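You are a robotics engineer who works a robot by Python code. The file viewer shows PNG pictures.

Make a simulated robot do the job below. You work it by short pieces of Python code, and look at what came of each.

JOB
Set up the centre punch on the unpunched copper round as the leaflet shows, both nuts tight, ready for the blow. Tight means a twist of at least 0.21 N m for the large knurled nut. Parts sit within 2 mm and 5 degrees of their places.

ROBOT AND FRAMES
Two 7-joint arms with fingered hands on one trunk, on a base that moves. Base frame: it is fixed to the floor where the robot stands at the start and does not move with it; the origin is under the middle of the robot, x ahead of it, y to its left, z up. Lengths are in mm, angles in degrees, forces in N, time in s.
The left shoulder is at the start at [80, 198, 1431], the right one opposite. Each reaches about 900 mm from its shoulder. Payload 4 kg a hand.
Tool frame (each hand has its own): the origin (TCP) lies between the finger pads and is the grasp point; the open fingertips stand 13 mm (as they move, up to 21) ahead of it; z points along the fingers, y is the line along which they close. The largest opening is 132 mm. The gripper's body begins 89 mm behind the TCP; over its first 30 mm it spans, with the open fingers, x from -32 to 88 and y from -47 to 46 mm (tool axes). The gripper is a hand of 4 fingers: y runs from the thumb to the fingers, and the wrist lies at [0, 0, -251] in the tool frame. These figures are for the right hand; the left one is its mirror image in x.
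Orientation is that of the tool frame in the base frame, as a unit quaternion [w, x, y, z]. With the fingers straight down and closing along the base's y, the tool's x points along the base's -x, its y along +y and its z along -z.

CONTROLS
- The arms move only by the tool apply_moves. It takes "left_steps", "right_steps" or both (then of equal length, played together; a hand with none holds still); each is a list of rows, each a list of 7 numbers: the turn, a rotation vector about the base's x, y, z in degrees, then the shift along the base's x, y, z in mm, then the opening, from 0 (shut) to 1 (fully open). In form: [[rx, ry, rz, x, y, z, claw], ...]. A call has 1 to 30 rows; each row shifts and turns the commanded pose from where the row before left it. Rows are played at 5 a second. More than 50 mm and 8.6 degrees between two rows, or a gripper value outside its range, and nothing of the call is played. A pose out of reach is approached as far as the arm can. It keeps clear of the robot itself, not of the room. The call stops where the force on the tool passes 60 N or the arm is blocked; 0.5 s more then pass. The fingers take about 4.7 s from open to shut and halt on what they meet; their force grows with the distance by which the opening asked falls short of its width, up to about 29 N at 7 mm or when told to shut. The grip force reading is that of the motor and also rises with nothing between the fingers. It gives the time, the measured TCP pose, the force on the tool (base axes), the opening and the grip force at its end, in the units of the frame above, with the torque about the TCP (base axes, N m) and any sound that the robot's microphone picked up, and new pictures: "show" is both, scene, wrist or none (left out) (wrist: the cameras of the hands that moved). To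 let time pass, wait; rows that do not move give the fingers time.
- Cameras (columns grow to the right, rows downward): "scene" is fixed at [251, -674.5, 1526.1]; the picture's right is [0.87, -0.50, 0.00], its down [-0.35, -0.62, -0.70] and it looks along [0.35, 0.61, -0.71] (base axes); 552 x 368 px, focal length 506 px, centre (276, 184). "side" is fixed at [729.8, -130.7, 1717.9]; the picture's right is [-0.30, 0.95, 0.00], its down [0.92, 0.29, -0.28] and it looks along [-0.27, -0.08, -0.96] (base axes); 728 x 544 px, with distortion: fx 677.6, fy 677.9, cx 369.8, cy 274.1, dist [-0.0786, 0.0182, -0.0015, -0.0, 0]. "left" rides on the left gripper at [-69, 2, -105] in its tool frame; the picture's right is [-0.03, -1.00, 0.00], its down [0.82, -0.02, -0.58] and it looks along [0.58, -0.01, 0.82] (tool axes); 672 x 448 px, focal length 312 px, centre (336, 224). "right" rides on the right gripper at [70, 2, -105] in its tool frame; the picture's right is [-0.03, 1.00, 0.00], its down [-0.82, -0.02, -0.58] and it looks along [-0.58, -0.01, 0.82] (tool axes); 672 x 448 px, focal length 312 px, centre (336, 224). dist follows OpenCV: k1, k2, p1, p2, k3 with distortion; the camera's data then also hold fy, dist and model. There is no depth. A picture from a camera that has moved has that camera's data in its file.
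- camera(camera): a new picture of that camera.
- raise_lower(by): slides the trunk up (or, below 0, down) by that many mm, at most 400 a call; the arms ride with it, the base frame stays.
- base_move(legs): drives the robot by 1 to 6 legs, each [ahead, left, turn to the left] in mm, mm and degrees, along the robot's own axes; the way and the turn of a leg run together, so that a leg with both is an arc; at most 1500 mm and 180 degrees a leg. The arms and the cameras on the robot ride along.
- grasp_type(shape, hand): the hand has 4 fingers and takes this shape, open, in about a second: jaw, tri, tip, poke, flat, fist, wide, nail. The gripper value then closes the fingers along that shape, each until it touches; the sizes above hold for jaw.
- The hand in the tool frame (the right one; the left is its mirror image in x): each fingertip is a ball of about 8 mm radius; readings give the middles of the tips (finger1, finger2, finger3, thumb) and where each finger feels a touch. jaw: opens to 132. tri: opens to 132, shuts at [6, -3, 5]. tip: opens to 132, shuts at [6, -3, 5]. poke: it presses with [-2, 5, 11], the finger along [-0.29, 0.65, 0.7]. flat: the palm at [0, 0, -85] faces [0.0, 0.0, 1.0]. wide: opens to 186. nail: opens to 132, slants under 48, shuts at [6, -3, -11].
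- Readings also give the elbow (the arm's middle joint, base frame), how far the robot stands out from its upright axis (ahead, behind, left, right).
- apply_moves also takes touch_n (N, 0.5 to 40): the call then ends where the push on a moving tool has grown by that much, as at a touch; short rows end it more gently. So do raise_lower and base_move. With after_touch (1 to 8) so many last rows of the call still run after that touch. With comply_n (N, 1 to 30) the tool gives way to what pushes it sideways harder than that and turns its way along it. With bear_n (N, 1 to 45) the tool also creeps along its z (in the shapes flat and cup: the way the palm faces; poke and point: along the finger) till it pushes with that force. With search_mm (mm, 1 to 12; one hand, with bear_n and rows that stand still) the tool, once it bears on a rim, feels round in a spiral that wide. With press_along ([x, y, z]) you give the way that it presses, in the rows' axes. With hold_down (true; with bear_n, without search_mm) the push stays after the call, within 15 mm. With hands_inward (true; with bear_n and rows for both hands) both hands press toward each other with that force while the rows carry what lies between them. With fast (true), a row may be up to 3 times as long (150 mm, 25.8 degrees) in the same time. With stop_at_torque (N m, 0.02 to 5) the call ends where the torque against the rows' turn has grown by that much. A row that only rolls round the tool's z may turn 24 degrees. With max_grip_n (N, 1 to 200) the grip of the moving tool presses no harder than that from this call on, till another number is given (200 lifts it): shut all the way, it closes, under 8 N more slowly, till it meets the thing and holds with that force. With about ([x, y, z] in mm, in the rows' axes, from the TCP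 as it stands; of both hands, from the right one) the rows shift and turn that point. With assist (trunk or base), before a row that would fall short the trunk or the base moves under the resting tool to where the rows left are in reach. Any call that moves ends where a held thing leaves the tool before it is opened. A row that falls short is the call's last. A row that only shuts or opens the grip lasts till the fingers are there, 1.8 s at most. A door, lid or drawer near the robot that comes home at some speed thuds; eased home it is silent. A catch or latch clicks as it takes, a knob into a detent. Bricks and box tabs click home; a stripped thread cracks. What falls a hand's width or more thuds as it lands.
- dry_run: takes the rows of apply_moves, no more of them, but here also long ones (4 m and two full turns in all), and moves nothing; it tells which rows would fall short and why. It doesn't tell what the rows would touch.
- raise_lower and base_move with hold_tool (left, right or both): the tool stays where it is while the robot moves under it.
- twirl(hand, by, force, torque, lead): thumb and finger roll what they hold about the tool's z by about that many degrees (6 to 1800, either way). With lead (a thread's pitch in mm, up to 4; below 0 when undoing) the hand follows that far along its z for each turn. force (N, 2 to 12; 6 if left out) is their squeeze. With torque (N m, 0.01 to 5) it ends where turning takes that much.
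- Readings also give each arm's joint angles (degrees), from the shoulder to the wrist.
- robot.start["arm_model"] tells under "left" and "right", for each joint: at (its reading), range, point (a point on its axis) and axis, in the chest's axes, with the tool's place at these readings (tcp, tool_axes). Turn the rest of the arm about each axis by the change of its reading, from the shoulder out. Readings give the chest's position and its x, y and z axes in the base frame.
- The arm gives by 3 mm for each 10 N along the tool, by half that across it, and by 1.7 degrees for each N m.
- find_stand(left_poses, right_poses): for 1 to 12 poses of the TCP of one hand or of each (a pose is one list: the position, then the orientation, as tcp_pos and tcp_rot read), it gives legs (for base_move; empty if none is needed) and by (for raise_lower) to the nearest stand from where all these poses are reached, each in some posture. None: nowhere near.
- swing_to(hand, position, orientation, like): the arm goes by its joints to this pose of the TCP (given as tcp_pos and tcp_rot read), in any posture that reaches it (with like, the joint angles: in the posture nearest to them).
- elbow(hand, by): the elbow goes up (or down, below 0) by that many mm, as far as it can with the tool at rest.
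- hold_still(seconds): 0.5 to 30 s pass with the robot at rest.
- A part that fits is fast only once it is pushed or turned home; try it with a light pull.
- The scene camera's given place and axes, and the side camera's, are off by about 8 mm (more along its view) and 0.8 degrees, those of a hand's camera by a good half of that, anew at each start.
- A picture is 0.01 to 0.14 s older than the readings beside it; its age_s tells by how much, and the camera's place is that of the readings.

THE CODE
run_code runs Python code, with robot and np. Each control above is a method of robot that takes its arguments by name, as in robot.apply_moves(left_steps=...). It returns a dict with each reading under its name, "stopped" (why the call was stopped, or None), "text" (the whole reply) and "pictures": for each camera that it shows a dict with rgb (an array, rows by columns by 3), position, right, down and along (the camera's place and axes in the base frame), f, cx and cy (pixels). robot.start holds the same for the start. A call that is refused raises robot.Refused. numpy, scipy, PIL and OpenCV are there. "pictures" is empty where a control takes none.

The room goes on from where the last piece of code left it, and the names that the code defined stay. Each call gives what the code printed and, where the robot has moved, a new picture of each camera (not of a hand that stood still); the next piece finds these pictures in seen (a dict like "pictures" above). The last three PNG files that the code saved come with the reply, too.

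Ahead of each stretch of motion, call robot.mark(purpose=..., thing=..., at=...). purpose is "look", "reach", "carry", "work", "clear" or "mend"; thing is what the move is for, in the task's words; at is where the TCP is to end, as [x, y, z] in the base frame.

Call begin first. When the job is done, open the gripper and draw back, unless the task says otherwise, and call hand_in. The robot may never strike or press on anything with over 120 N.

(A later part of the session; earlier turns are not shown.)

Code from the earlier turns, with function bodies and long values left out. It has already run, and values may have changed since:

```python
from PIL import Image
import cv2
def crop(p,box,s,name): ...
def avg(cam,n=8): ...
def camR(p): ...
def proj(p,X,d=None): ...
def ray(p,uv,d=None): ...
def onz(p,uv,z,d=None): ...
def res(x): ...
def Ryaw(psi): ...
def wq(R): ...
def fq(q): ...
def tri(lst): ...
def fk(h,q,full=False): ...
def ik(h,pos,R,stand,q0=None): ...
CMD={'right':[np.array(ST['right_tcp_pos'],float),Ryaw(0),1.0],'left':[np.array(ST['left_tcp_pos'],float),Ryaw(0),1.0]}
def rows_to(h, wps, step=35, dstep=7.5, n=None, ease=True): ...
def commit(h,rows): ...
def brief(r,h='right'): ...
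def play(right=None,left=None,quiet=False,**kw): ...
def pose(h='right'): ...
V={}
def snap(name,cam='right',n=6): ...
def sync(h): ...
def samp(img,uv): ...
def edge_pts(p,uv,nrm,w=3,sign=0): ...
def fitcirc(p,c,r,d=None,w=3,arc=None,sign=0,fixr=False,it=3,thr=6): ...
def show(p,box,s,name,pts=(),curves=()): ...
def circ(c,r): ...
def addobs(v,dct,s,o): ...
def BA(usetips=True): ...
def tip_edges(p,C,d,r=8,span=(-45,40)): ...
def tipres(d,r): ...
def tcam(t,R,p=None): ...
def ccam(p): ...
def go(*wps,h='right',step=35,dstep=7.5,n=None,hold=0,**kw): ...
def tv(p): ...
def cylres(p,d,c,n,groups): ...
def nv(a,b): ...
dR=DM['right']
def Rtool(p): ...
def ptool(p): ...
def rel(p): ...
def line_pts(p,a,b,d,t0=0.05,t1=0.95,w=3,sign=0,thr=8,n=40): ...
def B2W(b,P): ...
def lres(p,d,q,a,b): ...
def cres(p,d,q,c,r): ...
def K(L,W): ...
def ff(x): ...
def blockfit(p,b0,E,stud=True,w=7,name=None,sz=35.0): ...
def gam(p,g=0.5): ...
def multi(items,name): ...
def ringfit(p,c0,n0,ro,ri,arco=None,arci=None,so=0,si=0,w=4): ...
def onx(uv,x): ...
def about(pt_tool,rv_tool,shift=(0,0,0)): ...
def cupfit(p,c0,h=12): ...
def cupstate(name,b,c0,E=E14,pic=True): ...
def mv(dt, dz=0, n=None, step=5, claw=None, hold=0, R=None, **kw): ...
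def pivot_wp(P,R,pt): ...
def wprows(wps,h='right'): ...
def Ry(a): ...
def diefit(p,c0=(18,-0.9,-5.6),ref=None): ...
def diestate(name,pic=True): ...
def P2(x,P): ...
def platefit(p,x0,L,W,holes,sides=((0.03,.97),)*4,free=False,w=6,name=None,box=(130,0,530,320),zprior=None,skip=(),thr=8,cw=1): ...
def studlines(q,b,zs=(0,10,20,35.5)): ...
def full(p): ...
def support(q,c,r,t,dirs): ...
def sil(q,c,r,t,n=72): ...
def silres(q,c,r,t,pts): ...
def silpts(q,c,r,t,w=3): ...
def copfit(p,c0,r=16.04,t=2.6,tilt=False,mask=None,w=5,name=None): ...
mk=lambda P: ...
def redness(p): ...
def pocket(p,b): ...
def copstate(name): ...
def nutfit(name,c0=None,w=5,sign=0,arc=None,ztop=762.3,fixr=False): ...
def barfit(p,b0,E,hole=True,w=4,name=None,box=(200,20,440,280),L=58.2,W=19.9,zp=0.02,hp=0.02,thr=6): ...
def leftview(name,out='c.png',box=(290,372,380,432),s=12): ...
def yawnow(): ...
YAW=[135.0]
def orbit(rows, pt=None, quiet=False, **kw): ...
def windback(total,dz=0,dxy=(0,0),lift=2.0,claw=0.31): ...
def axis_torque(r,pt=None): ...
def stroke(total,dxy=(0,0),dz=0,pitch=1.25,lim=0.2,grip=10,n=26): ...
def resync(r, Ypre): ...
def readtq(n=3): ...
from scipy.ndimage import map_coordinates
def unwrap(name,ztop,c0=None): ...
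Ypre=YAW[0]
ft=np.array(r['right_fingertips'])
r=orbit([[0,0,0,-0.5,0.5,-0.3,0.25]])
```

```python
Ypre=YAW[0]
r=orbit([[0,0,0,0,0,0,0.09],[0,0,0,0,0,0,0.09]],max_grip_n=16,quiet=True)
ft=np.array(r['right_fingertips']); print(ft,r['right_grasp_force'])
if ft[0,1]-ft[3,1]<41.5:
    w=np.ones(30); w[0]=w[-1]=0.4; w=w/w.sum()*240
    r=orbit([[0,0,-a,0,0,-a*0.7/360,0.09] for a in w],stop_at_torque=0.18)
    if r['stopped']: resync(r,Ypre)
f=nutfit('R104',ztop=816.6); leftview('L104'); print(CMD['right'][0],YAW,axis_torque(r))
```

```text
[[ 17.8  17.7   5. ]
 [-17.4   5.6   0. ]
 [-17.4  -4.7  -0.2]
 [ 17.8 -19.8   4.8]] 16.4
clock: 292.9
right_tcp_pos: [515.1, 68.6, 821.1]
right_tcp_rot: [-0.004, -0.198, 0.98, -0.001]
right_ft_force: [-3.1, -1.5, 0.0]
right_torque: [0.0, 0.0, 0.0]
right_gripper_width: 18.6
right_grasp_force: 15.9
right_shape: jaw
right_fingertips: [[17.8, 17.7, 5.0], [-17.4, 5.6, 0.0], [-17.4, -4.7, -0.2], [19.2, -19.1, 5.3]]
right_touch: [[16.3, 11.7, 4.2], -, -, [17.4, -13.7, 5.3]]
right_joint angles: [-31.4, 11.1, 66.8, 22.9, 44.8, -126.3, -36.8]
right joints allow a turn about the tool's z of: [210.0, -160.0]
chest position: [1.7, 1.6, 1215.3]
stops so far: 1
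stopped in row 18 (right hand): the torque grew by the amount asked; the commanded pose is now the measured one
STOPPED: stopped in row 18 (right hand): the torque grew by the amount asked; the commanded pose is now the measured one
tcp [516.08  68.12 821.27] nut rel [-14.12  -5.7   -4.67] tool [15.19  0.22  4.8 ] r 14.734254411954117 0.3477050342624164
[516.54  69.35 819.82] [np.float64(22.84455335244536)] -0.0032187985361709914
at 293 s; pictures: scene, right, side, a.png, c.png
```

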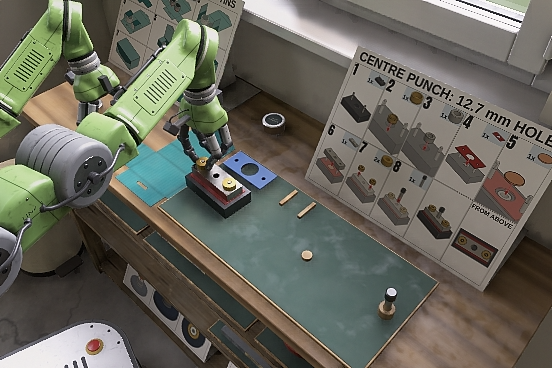

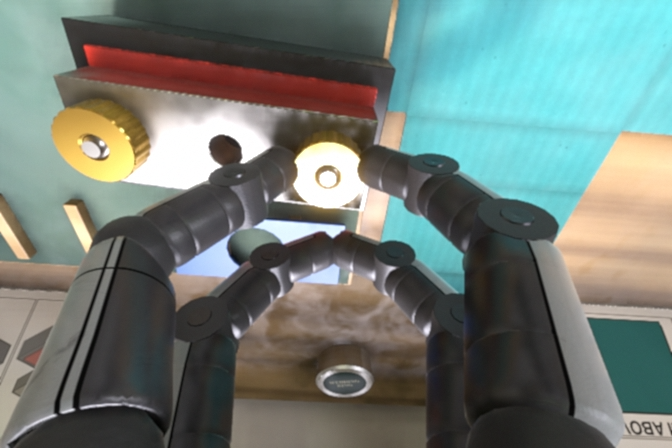

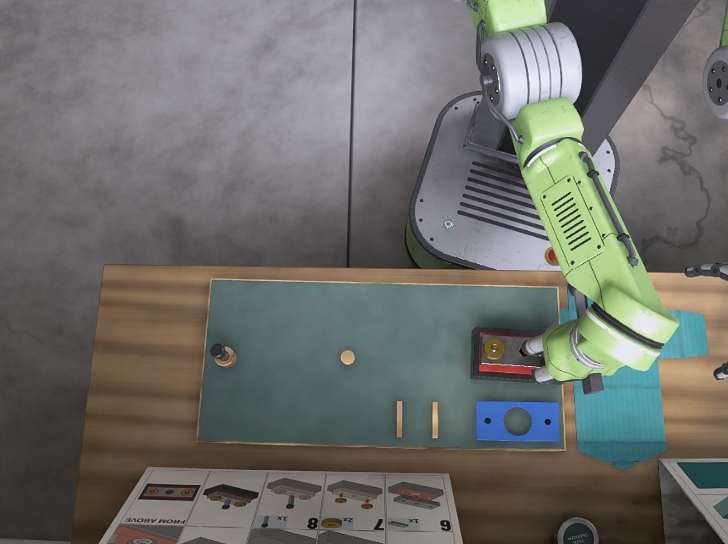

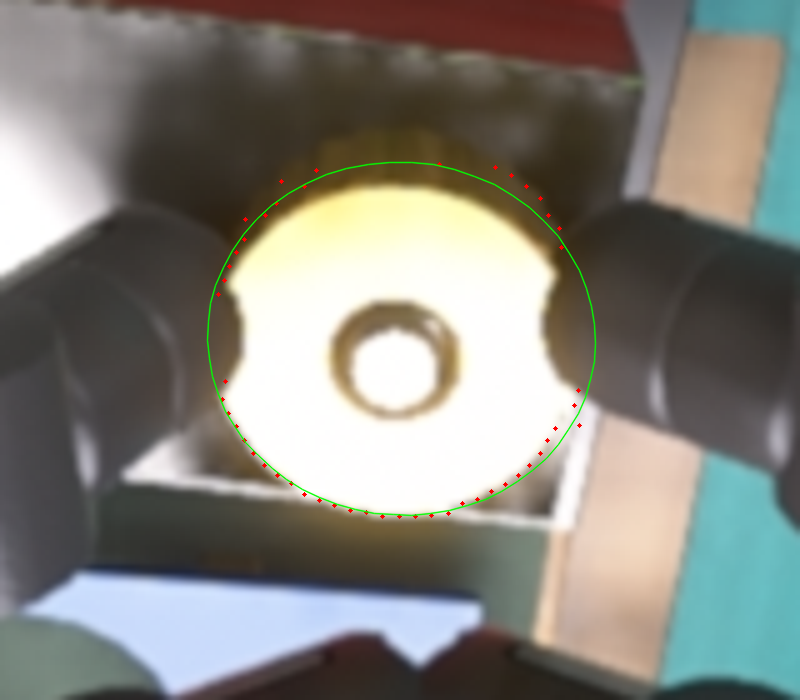

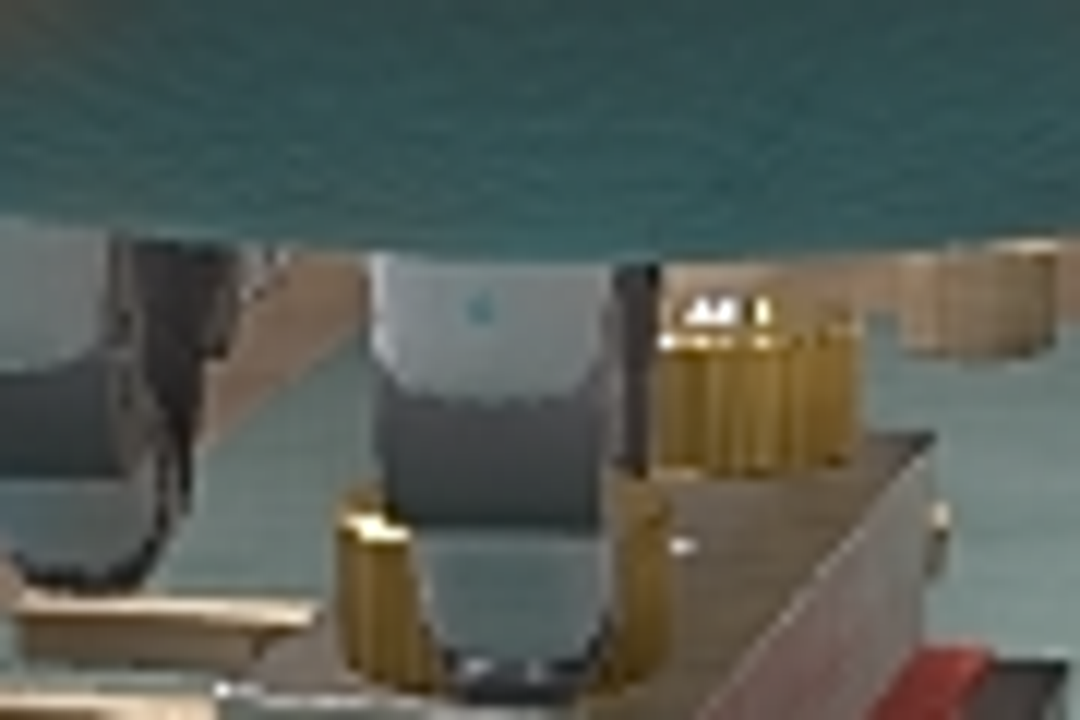

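```python
p=V['R104']; q=rel(p); Rt=Rtool(p); c=Rt.apply([14.8,0,0]); c[2]=816.8-ptool(p)[2]
f=fitcirc(q,c,13.8,dR,w=4,sign=-1,fixr=True); ct=Rt.inv().apply(f['c']); print(ct,f['rms'])
CMD['right'][0]=ptool(p).copy()
d=CMD['right'][1].apply([ct[0]-17.7,ct[1]+0.3,0.8])*[0.85,0.85,1]
r=orbit([[0,0,0,0,0,0,0.23],[0,0,0,*d,0.23]])
f=nutfit('R105',ztop=816.8,sign=-1); print(CMD['right'][0],YAW)
```

```text
[14.31 -0.29  4.59] 0.13130181070281566
clock: 295.3
right_tcp_pos: [518.1, 70.5, 819.4]
right_tcp_rot: [-0.006, -0.197, 0.98, -0.001]
right_ft_force: [0.7, -1.0, 0.2]
right_torque: [-0.01, -0.01, 0.01]
right_gripper_width: 30.6
right_grasp_force: 0.0
right_shape: jaw
right_fingertips: [[18.3, 22.8, 4.5], [-16.9, 22.1, 5.1], [-17.4, -21.0, 5.2], [18.4, -22.7, 5.9]]
right_joint angles: [-31.3, 12.3, 65.8, 22.4, 44.5, -125.9, -36.9]
right joints allow a turn about the tool's z of: [210.0, -150.0]
chest position: [2.6, 1.8, 1215.3]
stops so far: 1
tcp [518.95  69.83 819.57] nut rel [-16.14  -7.26  -2.77] tool [17.66 -0.48  2.96] r 14.553947455311098 0.2545368183572876
[518.73  69.25 820.47] [np.float64(22.84455335244536)]
at 295 s; pictures: scene, right, side, a.png
```

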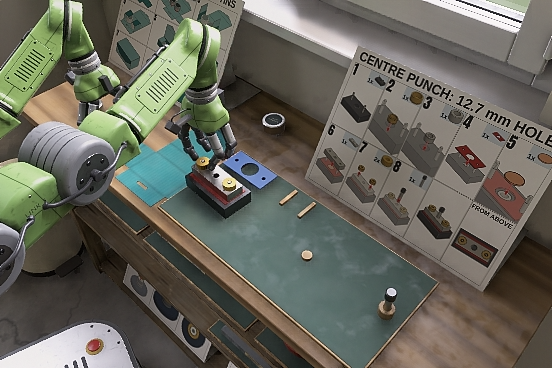

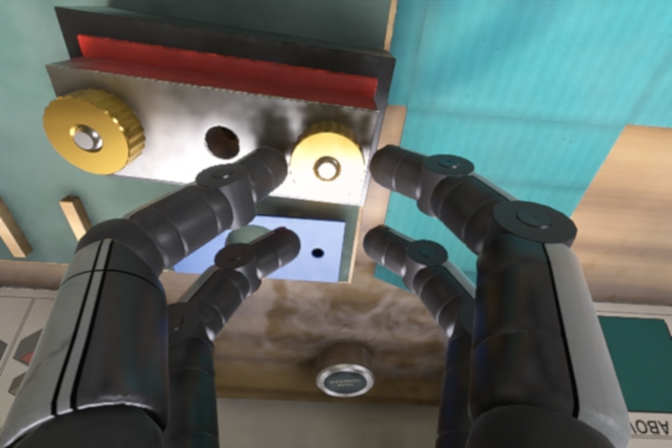

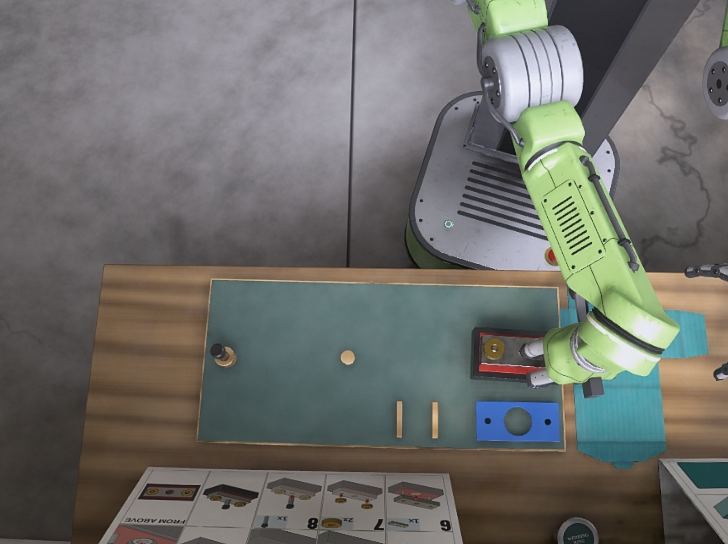

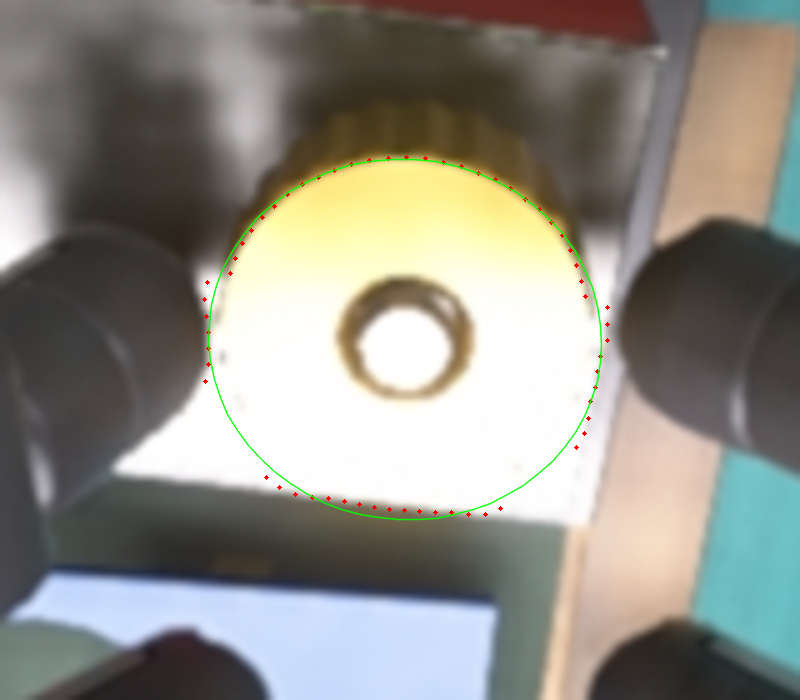

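```python
Ypre=YAW[0]
r=orbit([[0,0,0,0,0,0,0.0],[0,0,0,0,0,0,0.0]],max_grip_n=200,quiet=True)
ft=np.array(r['right_fingertips']); print(ft,r['right_grasp_force'],r['right_touch'],r['right_ft_force'],r['right_torque'])
snap('R106')
if ft[0,1]-ft[3,1]<41.5:
    r=orbit([[0,0,-3,0,0,0.2,0.0]]+[[0,0,-6,0,0,0,0.0]]*26,stop_at_torque=0.35)
    if r['stopped']: resync(r,Ypre)
f=nutfit('R107',ztop=816.5,w=7); leftview('L107'); print(CMD['right'][0],YAW,axis_torque(r))
```

```text
[[ 17.9  17.8   3.8]
 [-18.    4.4   4.4]
 [-18.4  -4.5   3.3]
 [ 18.9 -17.7   4.1]] 29.0 [[20.0, 14.0, 4.8], None, None, [19.8, -14.1, 5.2]] [2.3, 0.6, -0.8] [0.03, -0.05, -0.04]
clock: 299.6
right_tcp_pos: [520.4, 62.4, 819.3]
right_tcp_rot: [-0.003, 0.022, 1.0, 0.0]
right_ft_force: [-1.6, 1.2, 0.2]
right_torque: [0.01, 0.0, 0.24]
right_gripper_width: 16.0
right_grasp_force: 28.4
right_shape: jaw
right_fingertips: [[17.9, 17.8, 3.8], [-18.0, 4.4, 4.4], [-18.4, -4.5, 3.3], [15.9, -18.0, 4.5]]
right_touch: [[17.7, 13.0, 4.0], -, -, [18.4, -13.7, 3.8]]
right_joint angles: [-30.4, 10.8, 70.0, 18.3, 42.9, -123.2, -14.2]
right joints allow a turn about the tool's z of: [190.0, -180.0]
chest position: [2.6, -0.3, 1215.1]
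stops so far: 1
stopped in row 6 (right hand): the torque grew by the amount asked; the commanded pose is now the measured one
STOPPED: stopped in row 6 (right hand): the torque grew by the amount asked; the commanded pose is now the measured one
tcp [520.16  62.32 819.22] nut rel [-17.67   0.28  -2.72] tool [17.65 -0.51  2.81] r 14.445331223621649 0.19920493212862223
[520.12  61.47 820.67] [np.float64(-2.5206303603924347)] 0.2603125025843939
at 300 s; pictures: scene, right, side, a.png, c.png
```

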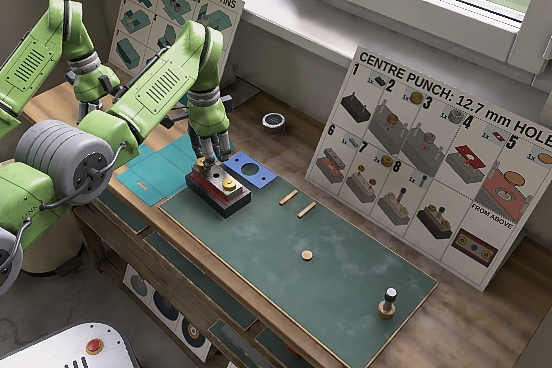

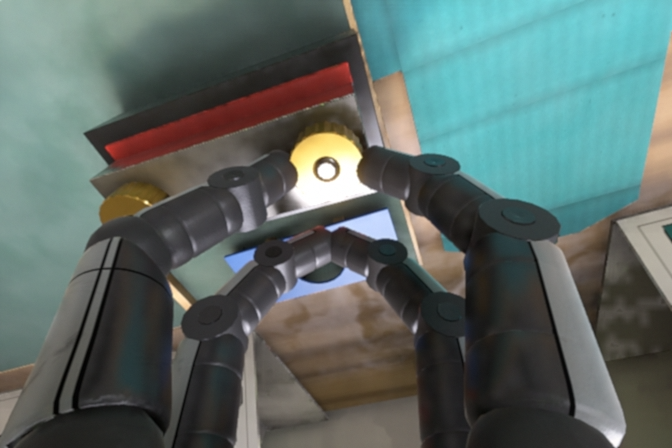

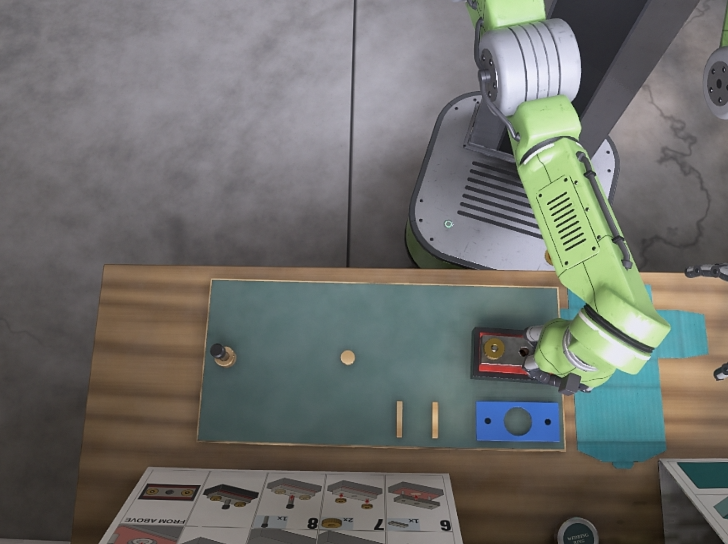

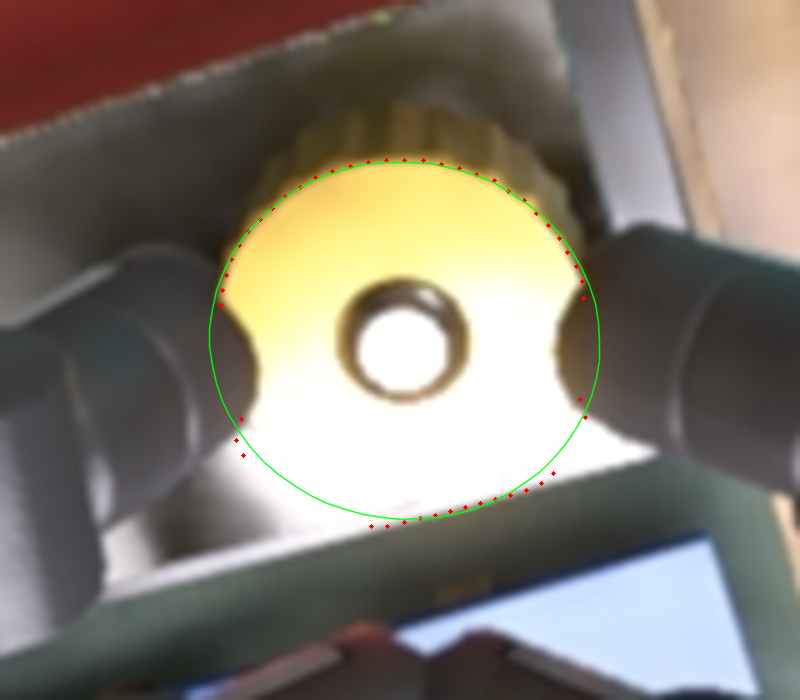

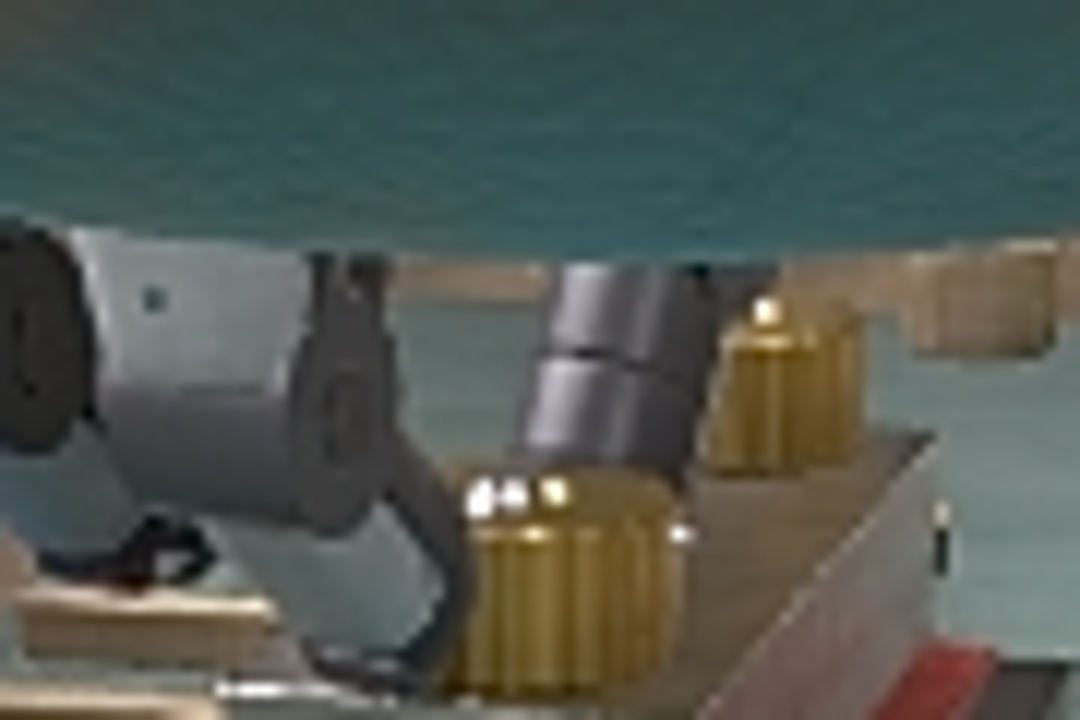

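```python
CMD['right'][0]=ptool(V['R107']).copy(); Ypre=YAW[0]
r=orbit([[0,0,-2.7,0,0,0.1,0.0]]*3,stop_at_torque=0.25)
if r['stopped']: resync(r,Ypre)
print(axis_torque(r),YAW); readtq(1)
f=nutfit('R108',ztop=816.5)
im=np.vstack([(255*(unwrap(k,816.5)/255.)**0.5).astype(np.uint8) for k in('R106','R107','R108')]).copy()
for x in range(0,1200,150): cv2.line(im,(x,0),(x,im.shape[0]),(0,255,255),1)
Image.fromarray(im).save('b.png')
```

```text
clock: 300.7
right_tcp_pos: [522.6, 57.0, 820.3]
right_tcp_rot: [0.0, 0.099, 0.995, 0.0]
right_ft_force: [6.9, -0.7, -0.1]
right_torque: [0.0, -0.09, 0.11]
right_gripper_width: 15.5
right_grasp_force: 28.4
right_shape: jaw
right_fingertips: [[18.8, 17.2, 4.1], [-18.0, 4.4, 4.4], [-18.4, -4.5, 3.3], [18.5, -17.8, 3.8]]
right_touch: [[20.1, 13.1, 4.0], -, -, [19.1, -12.7, 3.7]]
right_joint angles: [-30.1, 10.1, 71.6, 17.1, 42.2, -122.3, -6.4]
right joints allow a turn about the tool's z of: [180.0, -190.0]
chest position: [3.0, 0.7, 1215.3]
stops so far: 1
0.12050656349992732 [np.float64(-10.620630360392436)]
axis torque [0.12] force [6.68, -1.18, -0.18] [-0.01, -0.08, 0.12]
tcp [522.34  57.43 820.47] nut rel [-18.71   3.43  -3.97] tool [19.02 -0.28  3.99] r 14.853395283205744 0.4450325612849273
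R106 hand -157.4 N 22 phase in hand (24) 5.2
R107 hand 177.4 N 23 phase in hand (24) -0.3
R108 hand 168.8 N 23 phase in hand (24) 7.0
at 301 s; pictures: scene, right, side, a.png, b.png
```

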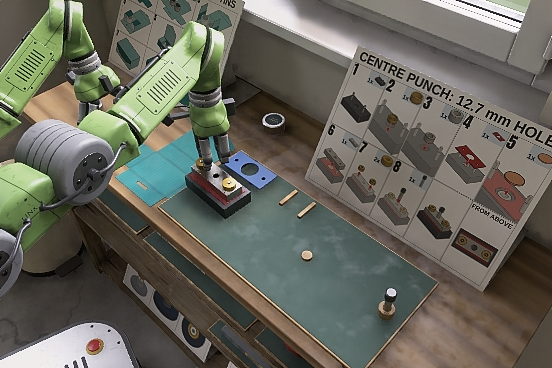

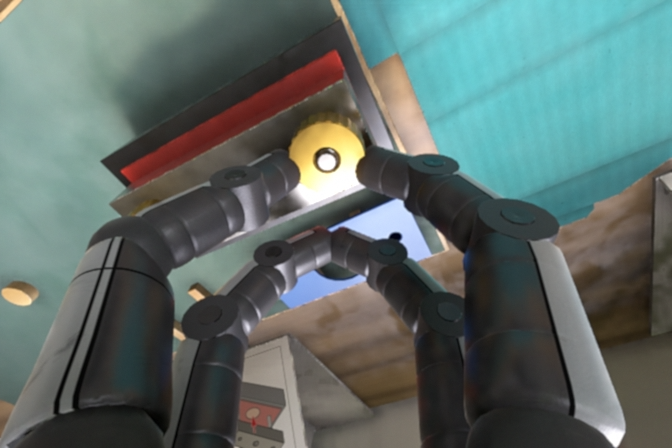

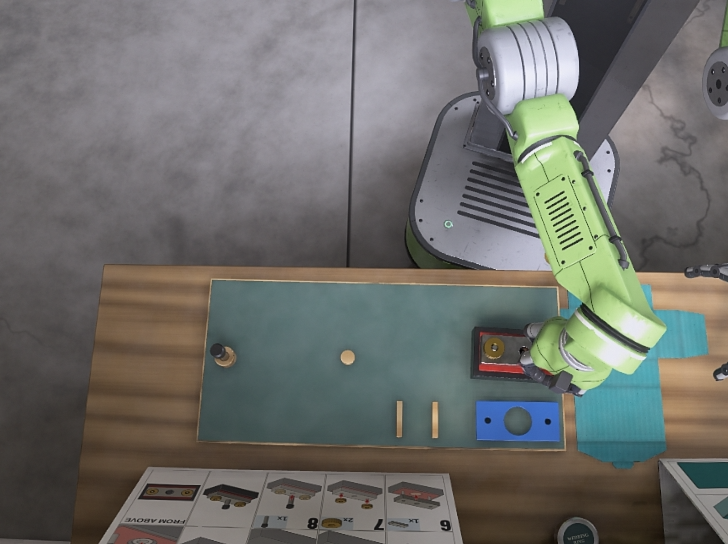

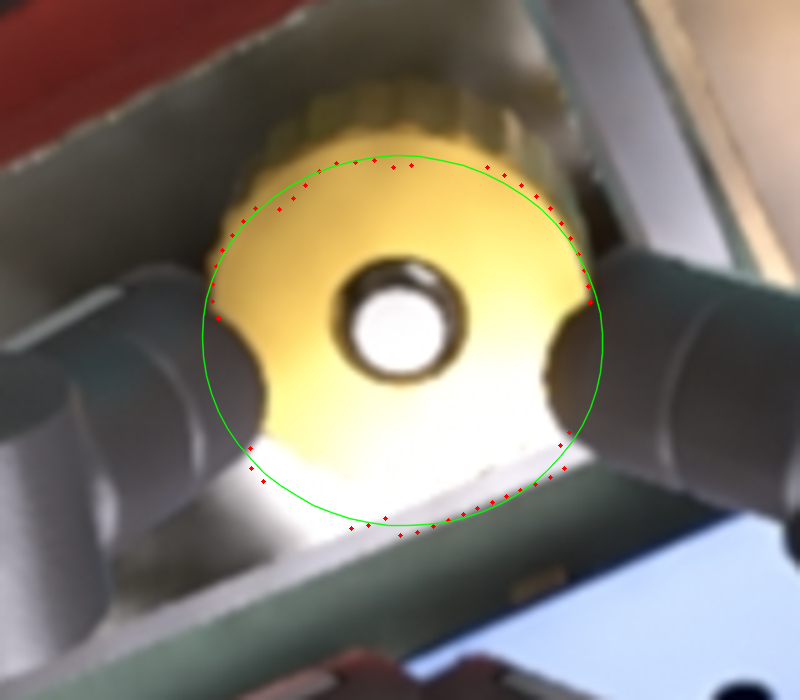

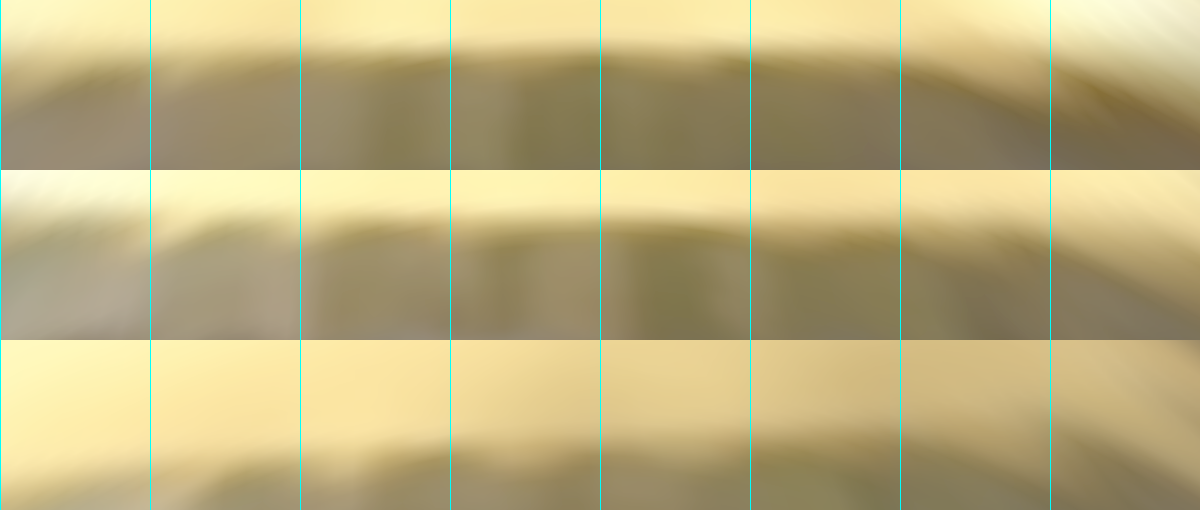

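```python
def holefit(p,ztop=816.5,x0=18):
    q=rel(p); Rt=Rtool(p); c=Rt.apply([x0,0,0]); c[2]=ztop-ptool(p)[2]
    f=fitcirc(q,c,4.9,dR,w=3,sign=1); ct=Rt.inv().apply(f['c']); print('hole',ct,f['r'],f['rms'])
    uv=f['uv']; show(p,(int(uv[0]-80),int(uv[1]-70),int(uv[0]+80),int(uv[1]+70)),5,'a.png',pts=[f['pts']],curves=[proj(q,circ(f['c'],13.8),dR)]); return ct
holefit(V['R107']); ct=holefit(V['R108'],x0=21.3)
d=CMD['right'][1].apply([ct[0]-17.7-0.4,ct[1]+0.3,0.3])
r=orbit([[0,0,0,0,0,0,0.23],[0,0,0,*d,0.23]])
ct=holefit(snap('R109'))
```

```text
hole [18.54 -0.55  2.82] 4.957209460262377 0.04272569024732942
hole [21.54 -0.35  3.99] 5.063085229004107 0.028479670279715652
clock: 304.1
right_tcp_pos: [516.9, 59.7, 820.3]
right_tcp_rot: [-0.001, 0.098, 0.995, -0.002]
right_ft_force: [-0.4, -1.0, 0.9]
right_torque: [-0.02, -0.04, -0.01]
right_gripper_width: 31.6
right_grasp_force: 6.9
right_shape: jaw
right_fingertips: [[17.3, 22.1, 5.4], [-18.5, 23.8, 4.4], [-17.5, -23.7, 4.7], [18.2, -23.1, 5.6]]
right_touch: [-, -, -, [17.9, -17.1, 6.9]]
right_joint angles: [-30.5, 9.5, 72.2, 17.0, 42.4, -122.6, -5.9]
right joints allow a turn about the tool's z of: [180.0, -190.0]
chest position: [2.1, 0.5, 1214.7]
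stops so far: 1
hole [16.66 -1.35  3.17] 5.00512965858769 0.03562322686079078
at 304 s; pictures: scene, right, side, a.png
```

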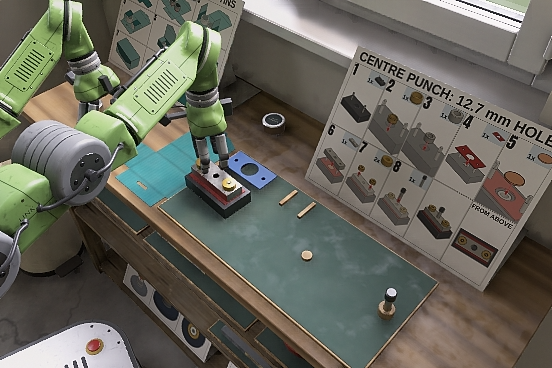

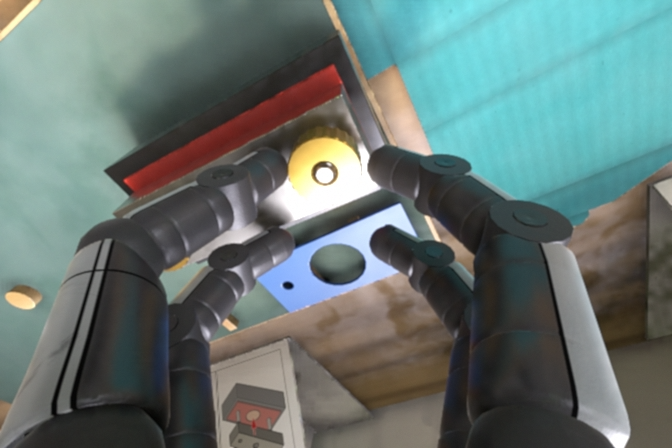

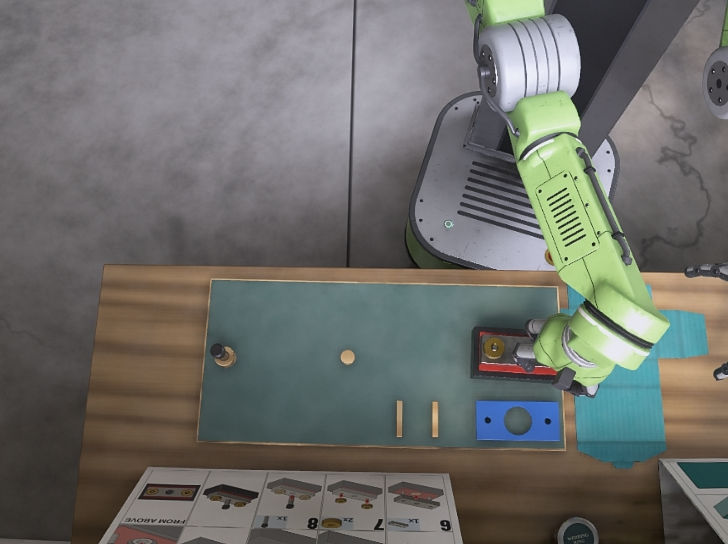

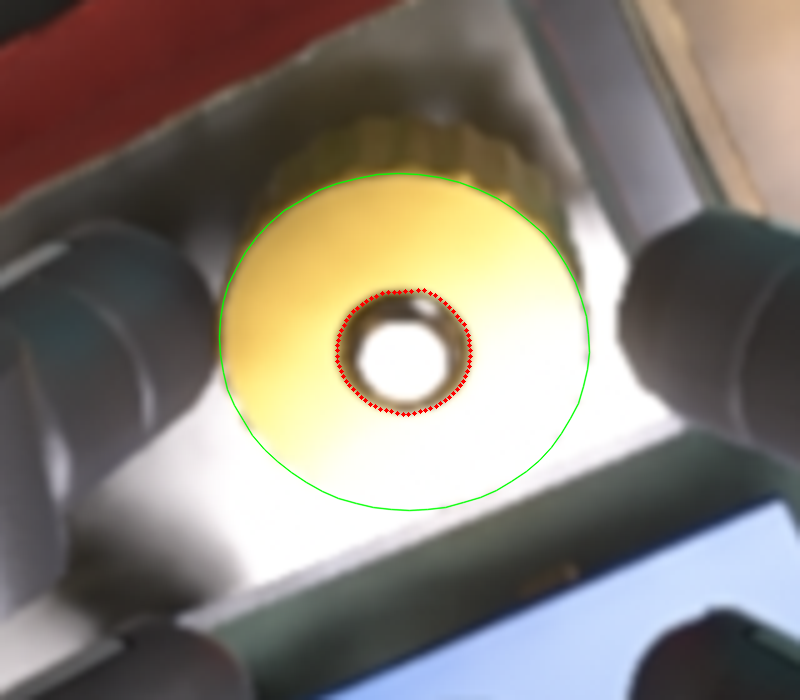

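```python
d=CMD['right'][1].apply([-0.5,-0.6,0])
r=orbit([[0,0,0,*d,0.23],[0,0,0,0,0,0,0.0],[0,0,0,0,0,0,0.0]],quiet=True)
ft=np.array(r['right_fingertips']); print(ft,r['right_grasp_force'],r['right_touch'],r['right_mean force'],r['right_torque'])
ct=holefit(snap('R110'))
if ft[0,1]-ft[3,1]<40 and abs(ct[0]-17.5)<1.6:
    Ypre=YAW[0]; r=orbit([[0,0,-3,0,0,0,0.0]]*4,stop_at_torque=0.48)
    if r['stopped']: resync(r,Ypre)
    print(axis_torque(r),YAW); readtq(1); holefit(snap('R111'))
```

```text
[[ 18.5  19.6   5.2]
 [-17.9   6.3   3.8]
 [-17.5  -3.    3.9]
 [ 18.  -18.3   3.3]] 29.2 [[14.0, 18.7, 13.2], None, None, [18.1, -13.3, 3.6]] [-2.73, 0.17, 0.26] [0.29, -0.06, 0.1]
hole [15.82 -0.31  2.43] 4.974724677454815 0.03229844973230467
at 306 s; pictures: scene, right, side, a.png
```

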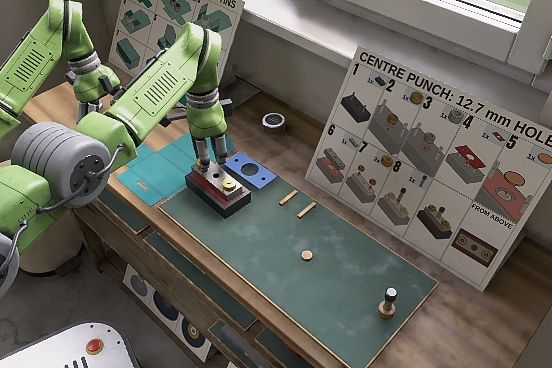

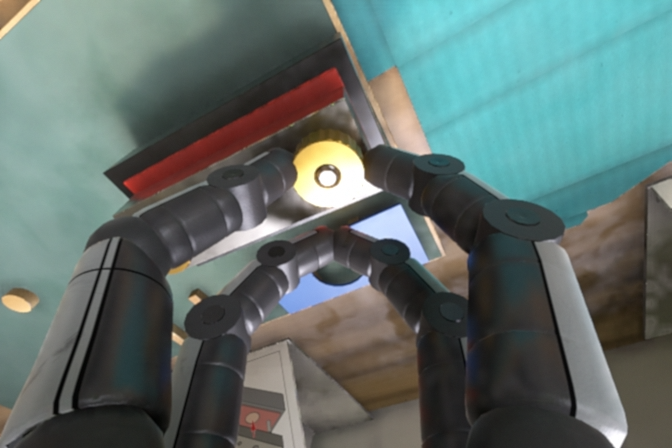

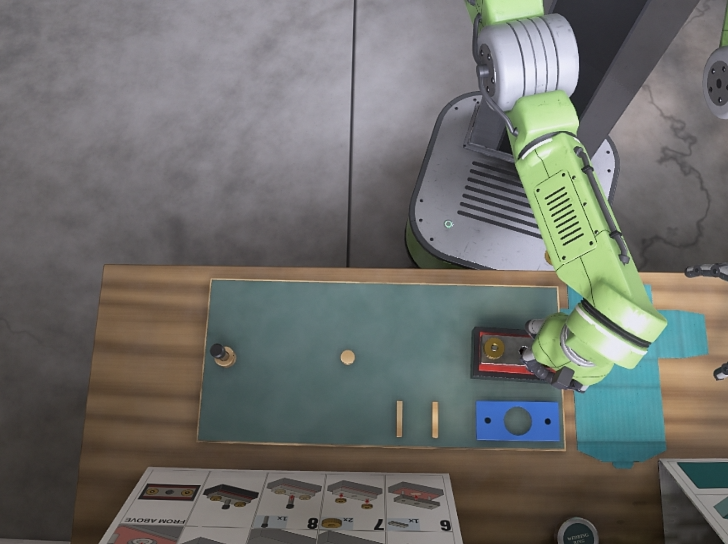

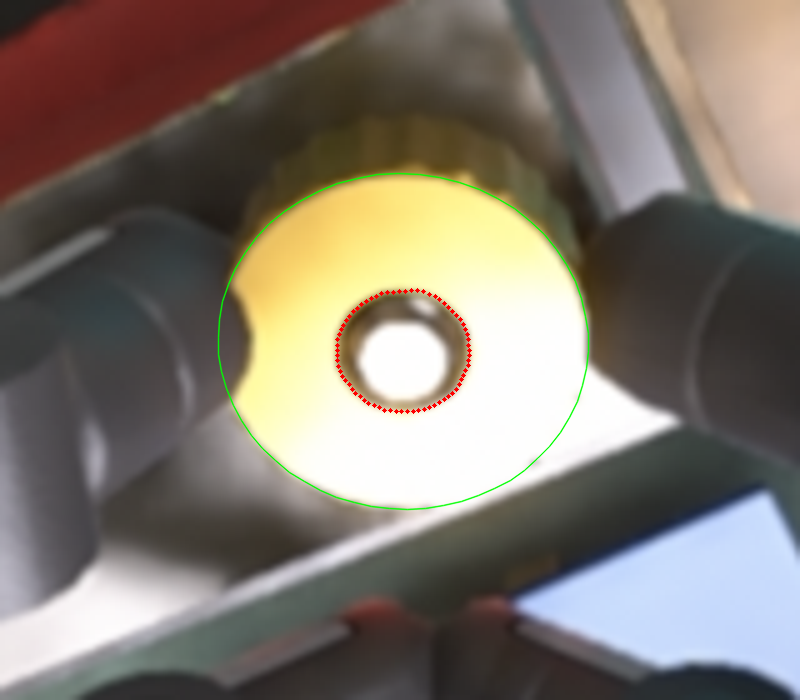

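```python
robot.mark(purpose='mend',thing='second knurled nut',at=[518.5,59.,820.2])
d=CMD['right'][1].apply([-1.7,0,-1.2])
r=orbit([[0,0,0,0,0,0,0.24],[0,0,0,*d,0.24]])
ct=holefit(snap('R111'))
```

```text
clock: 307.9
right_tcp_pos: [519.4, 57.9, 821.6]
right_tcp_rot: [-0.002, 0.098, 0.995, -0.001]
right_ft_force: [0.2, 0.1, 0.0]
right_torque: [0.02, -0.02, 0.0]
right_gripper_width: 32.4
right_grasp_force: 0.0
right_shape: jaw
right_fingertips: [[18.0, 23.7, 5.1], [-17.8, 24.2, 5.7], [-18.2, -23.1, 5.2], [17.9, -24.1, 4.9]]
right_joint angles: [-30.3, 9.7, 72.3, 16.9, 42.4, -122.7, -6.0]
right joints allow a turn about the tool's z of: [180.0, -190.0]
chest position: [2.2, 0.6, 1214.7]
stops so far: 1
hole [17.68  0.03  5.15] 5.035805181191528 0.032492570112494956
at 308 s; pictures: scene, right, side, a.png
```

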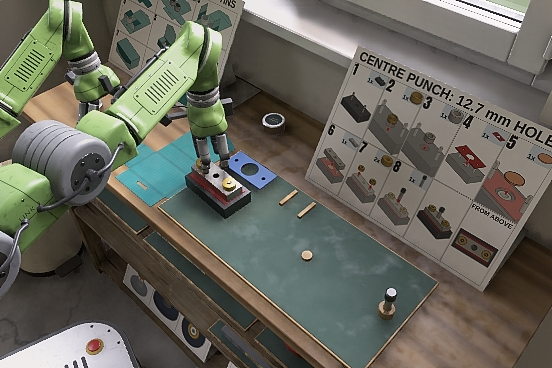

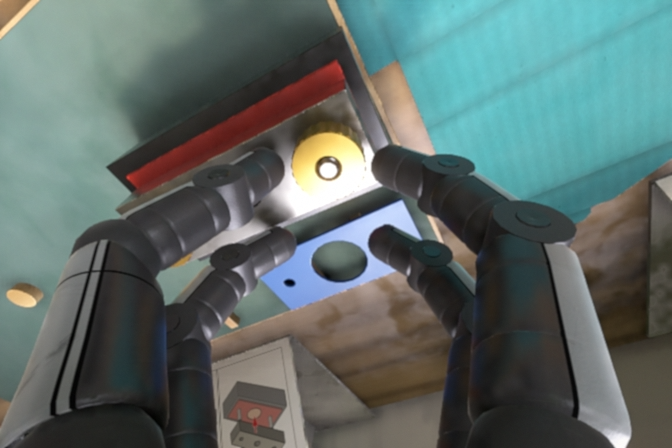

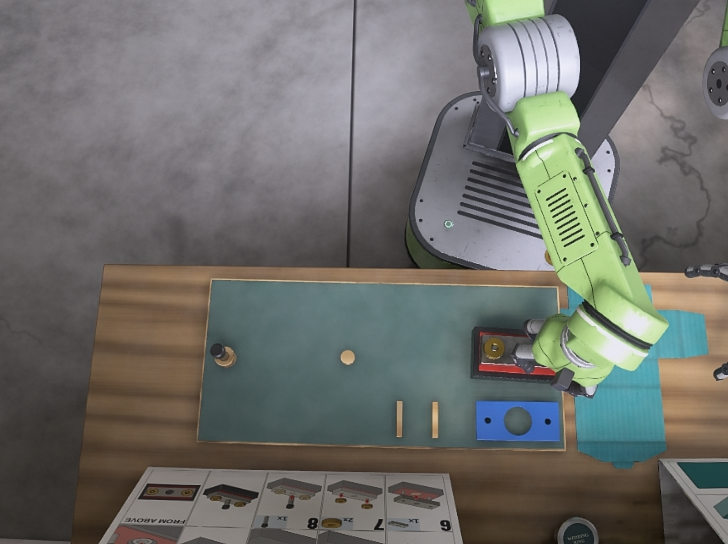

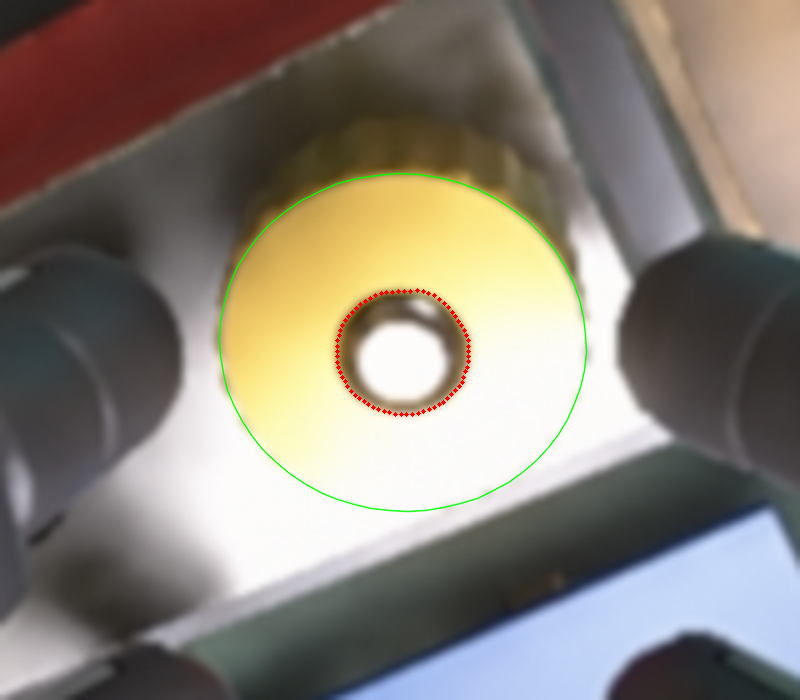

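```python
robot.mark(purpose='work',thing='second knurled nut',at=[518.,54.5,820.])
r=orbit([[0,0,0,0,0,0,0.0],[0,0,0,0,0,0,0.0]],quiet=True)
ft=np.array(r['right_fingertips']); print(ft,r['right_grasp_force'],r['right_touch'],r['right_mean force'],r['right_torque'])
ct=holefit(snap('R112'))
if 33<ft[0,1]-ft[3,1]<38.5 and r['right_touch'][0] and r['right_touch'][0][2]<9:
    Ypre=YAW[0]; r=orbit([[0,0,-3,0,0,-0.15,0.0]]*4,stop_at_torque=0.48)
    if r['stopped']: resync(r,Ypre)
    print(axis_torque(r),YAW); readtq(1); holefit(snap('R113'))
```

```text
[[ 18.1  17.9   4.3]
 [-18.    3.6   3.6]
 [-17.8  -5.9   3.9]
 [ 17.9 -17.5   4.2]] 29.0 [[19.5, 14.6, 3.8], None, None, [19.8, -13.9, 3.5]] [0.43, 0.13, 0.21] [0.02, 0.0, 0.03]
hole [19.06 -0.01  4.09] 5.01990534694275 0.033614692205964136
clock: 311.3
right_tcp_pos: [518.1, 54.4, 820.2]
right_tcp_rot: [-0.002, 0.199, 0.98, 0.001]
right_ft_force: [-0.3, -1.3, -0.1]
right_torque: [-0.03, 0.02, 0.2]
right_gripper_width: 16.3
right_grasp_force: 28.7
right_shape: jaw
right_fingertips: [[18.1, 17.9, 4.3], [-18.0, 3.6, 3.6], [-17.8, -5.9, 3.9], [16.7, -17.5, 3.6]]
right_touch: [[18.6, 12.6, 4.1], -, -, [17.4, -14.6, 4.0]]
right_joint angles: [-29.9, 8.8, 74.3, 15.0, 41.9, -121.4, 4.7]
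right joints allow a turn about the tool's z of: [170.0, -210.0]
chest position: [2.8, 0.3, 1214.8]
stops so far: 1
0.17632313056657492 [np.float64(-22.620630360392436)]
axis torque [0.16] force [0.02, -1.21, -0.26] [-0.02, -0.01, 0.18]
hole [17.91 -0.19  4.07] 5.079854017374882 0.04011518547073312
at 312 s; pictures: scene, right, side, a.png
```

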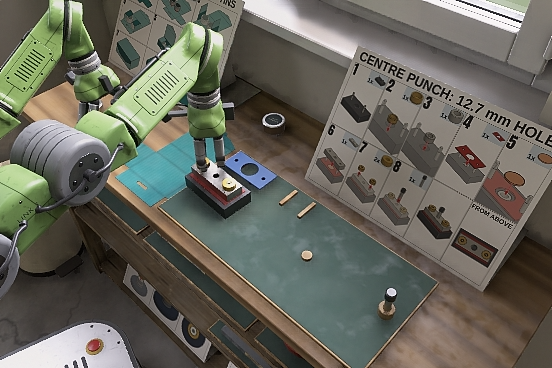

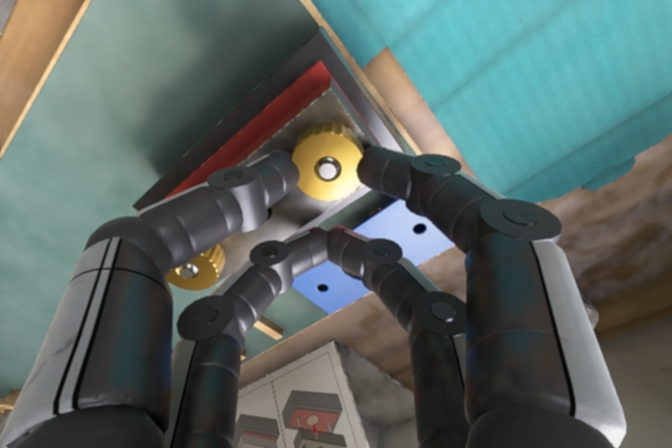

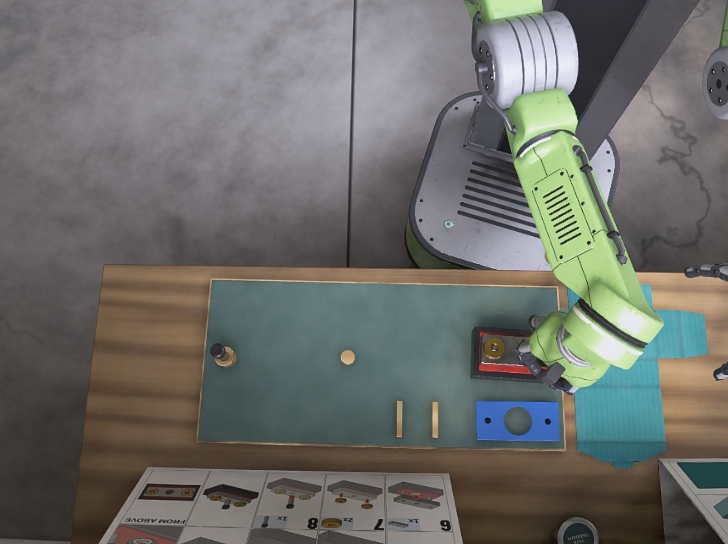

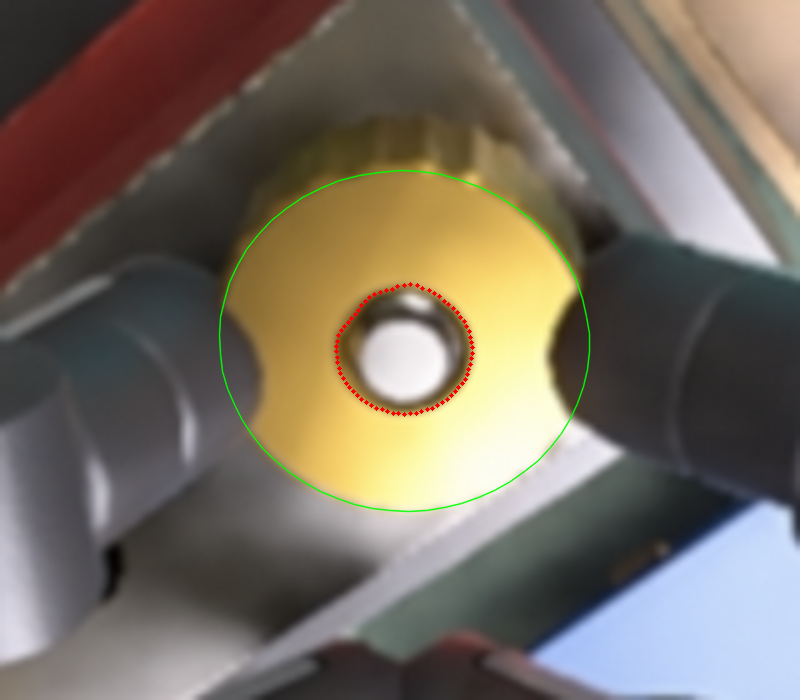

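```python
def unwrap2(name,x0=18):
    p=V[name]; q=rel(p); Rt=Rtool(p); c=Rt.apply([x0,0,3.3]); c=fitcirc(q,c,4.95,dR,w=3,sign=1)['c']
    v=Rt.apply([1,0,0]); a0=np.degrees(np.arctan2(v[1],v[0])); print(name,round(a0,1))
    th=np.radians(a0+np.arange(-60,60,0.1)); out=[]
    for dz in np.arange(-3,14,0.1):
        uv=proj(q,c+np.c_[13.9*np.cos(th),13.9*np.sin(th),-dz+0*th],dR)-0.5
        out.append(np.stack([map_coordinates(p['rgb'][:,:,k].astype(float),[uv[:,1],uv[:,0]],order=1) for k in range(3)],1))
    out=np.array(out); return np.clip(out*1.8,0,255).astype(np.uint8)
def phases(L,name='b.png'):
    im=np.vstack([unwrap2(*k) if isinstance(k,tuple) else unwrap2(k) for k in L]).copy()
    for x in range(0,1200,150): cv2.line(im,(x,0),(x,im.shape[0]),(0,255,255),1)
    Image.fromarray(im).save(name)
phases(['R106','R107',('R108',21.5),('R112',19),'R113'])
```

```text
R106 -157.4
R107 177.4
R108 168.8
R112 168.8
R113 157.0
at 312 s; pictures: b.png
```

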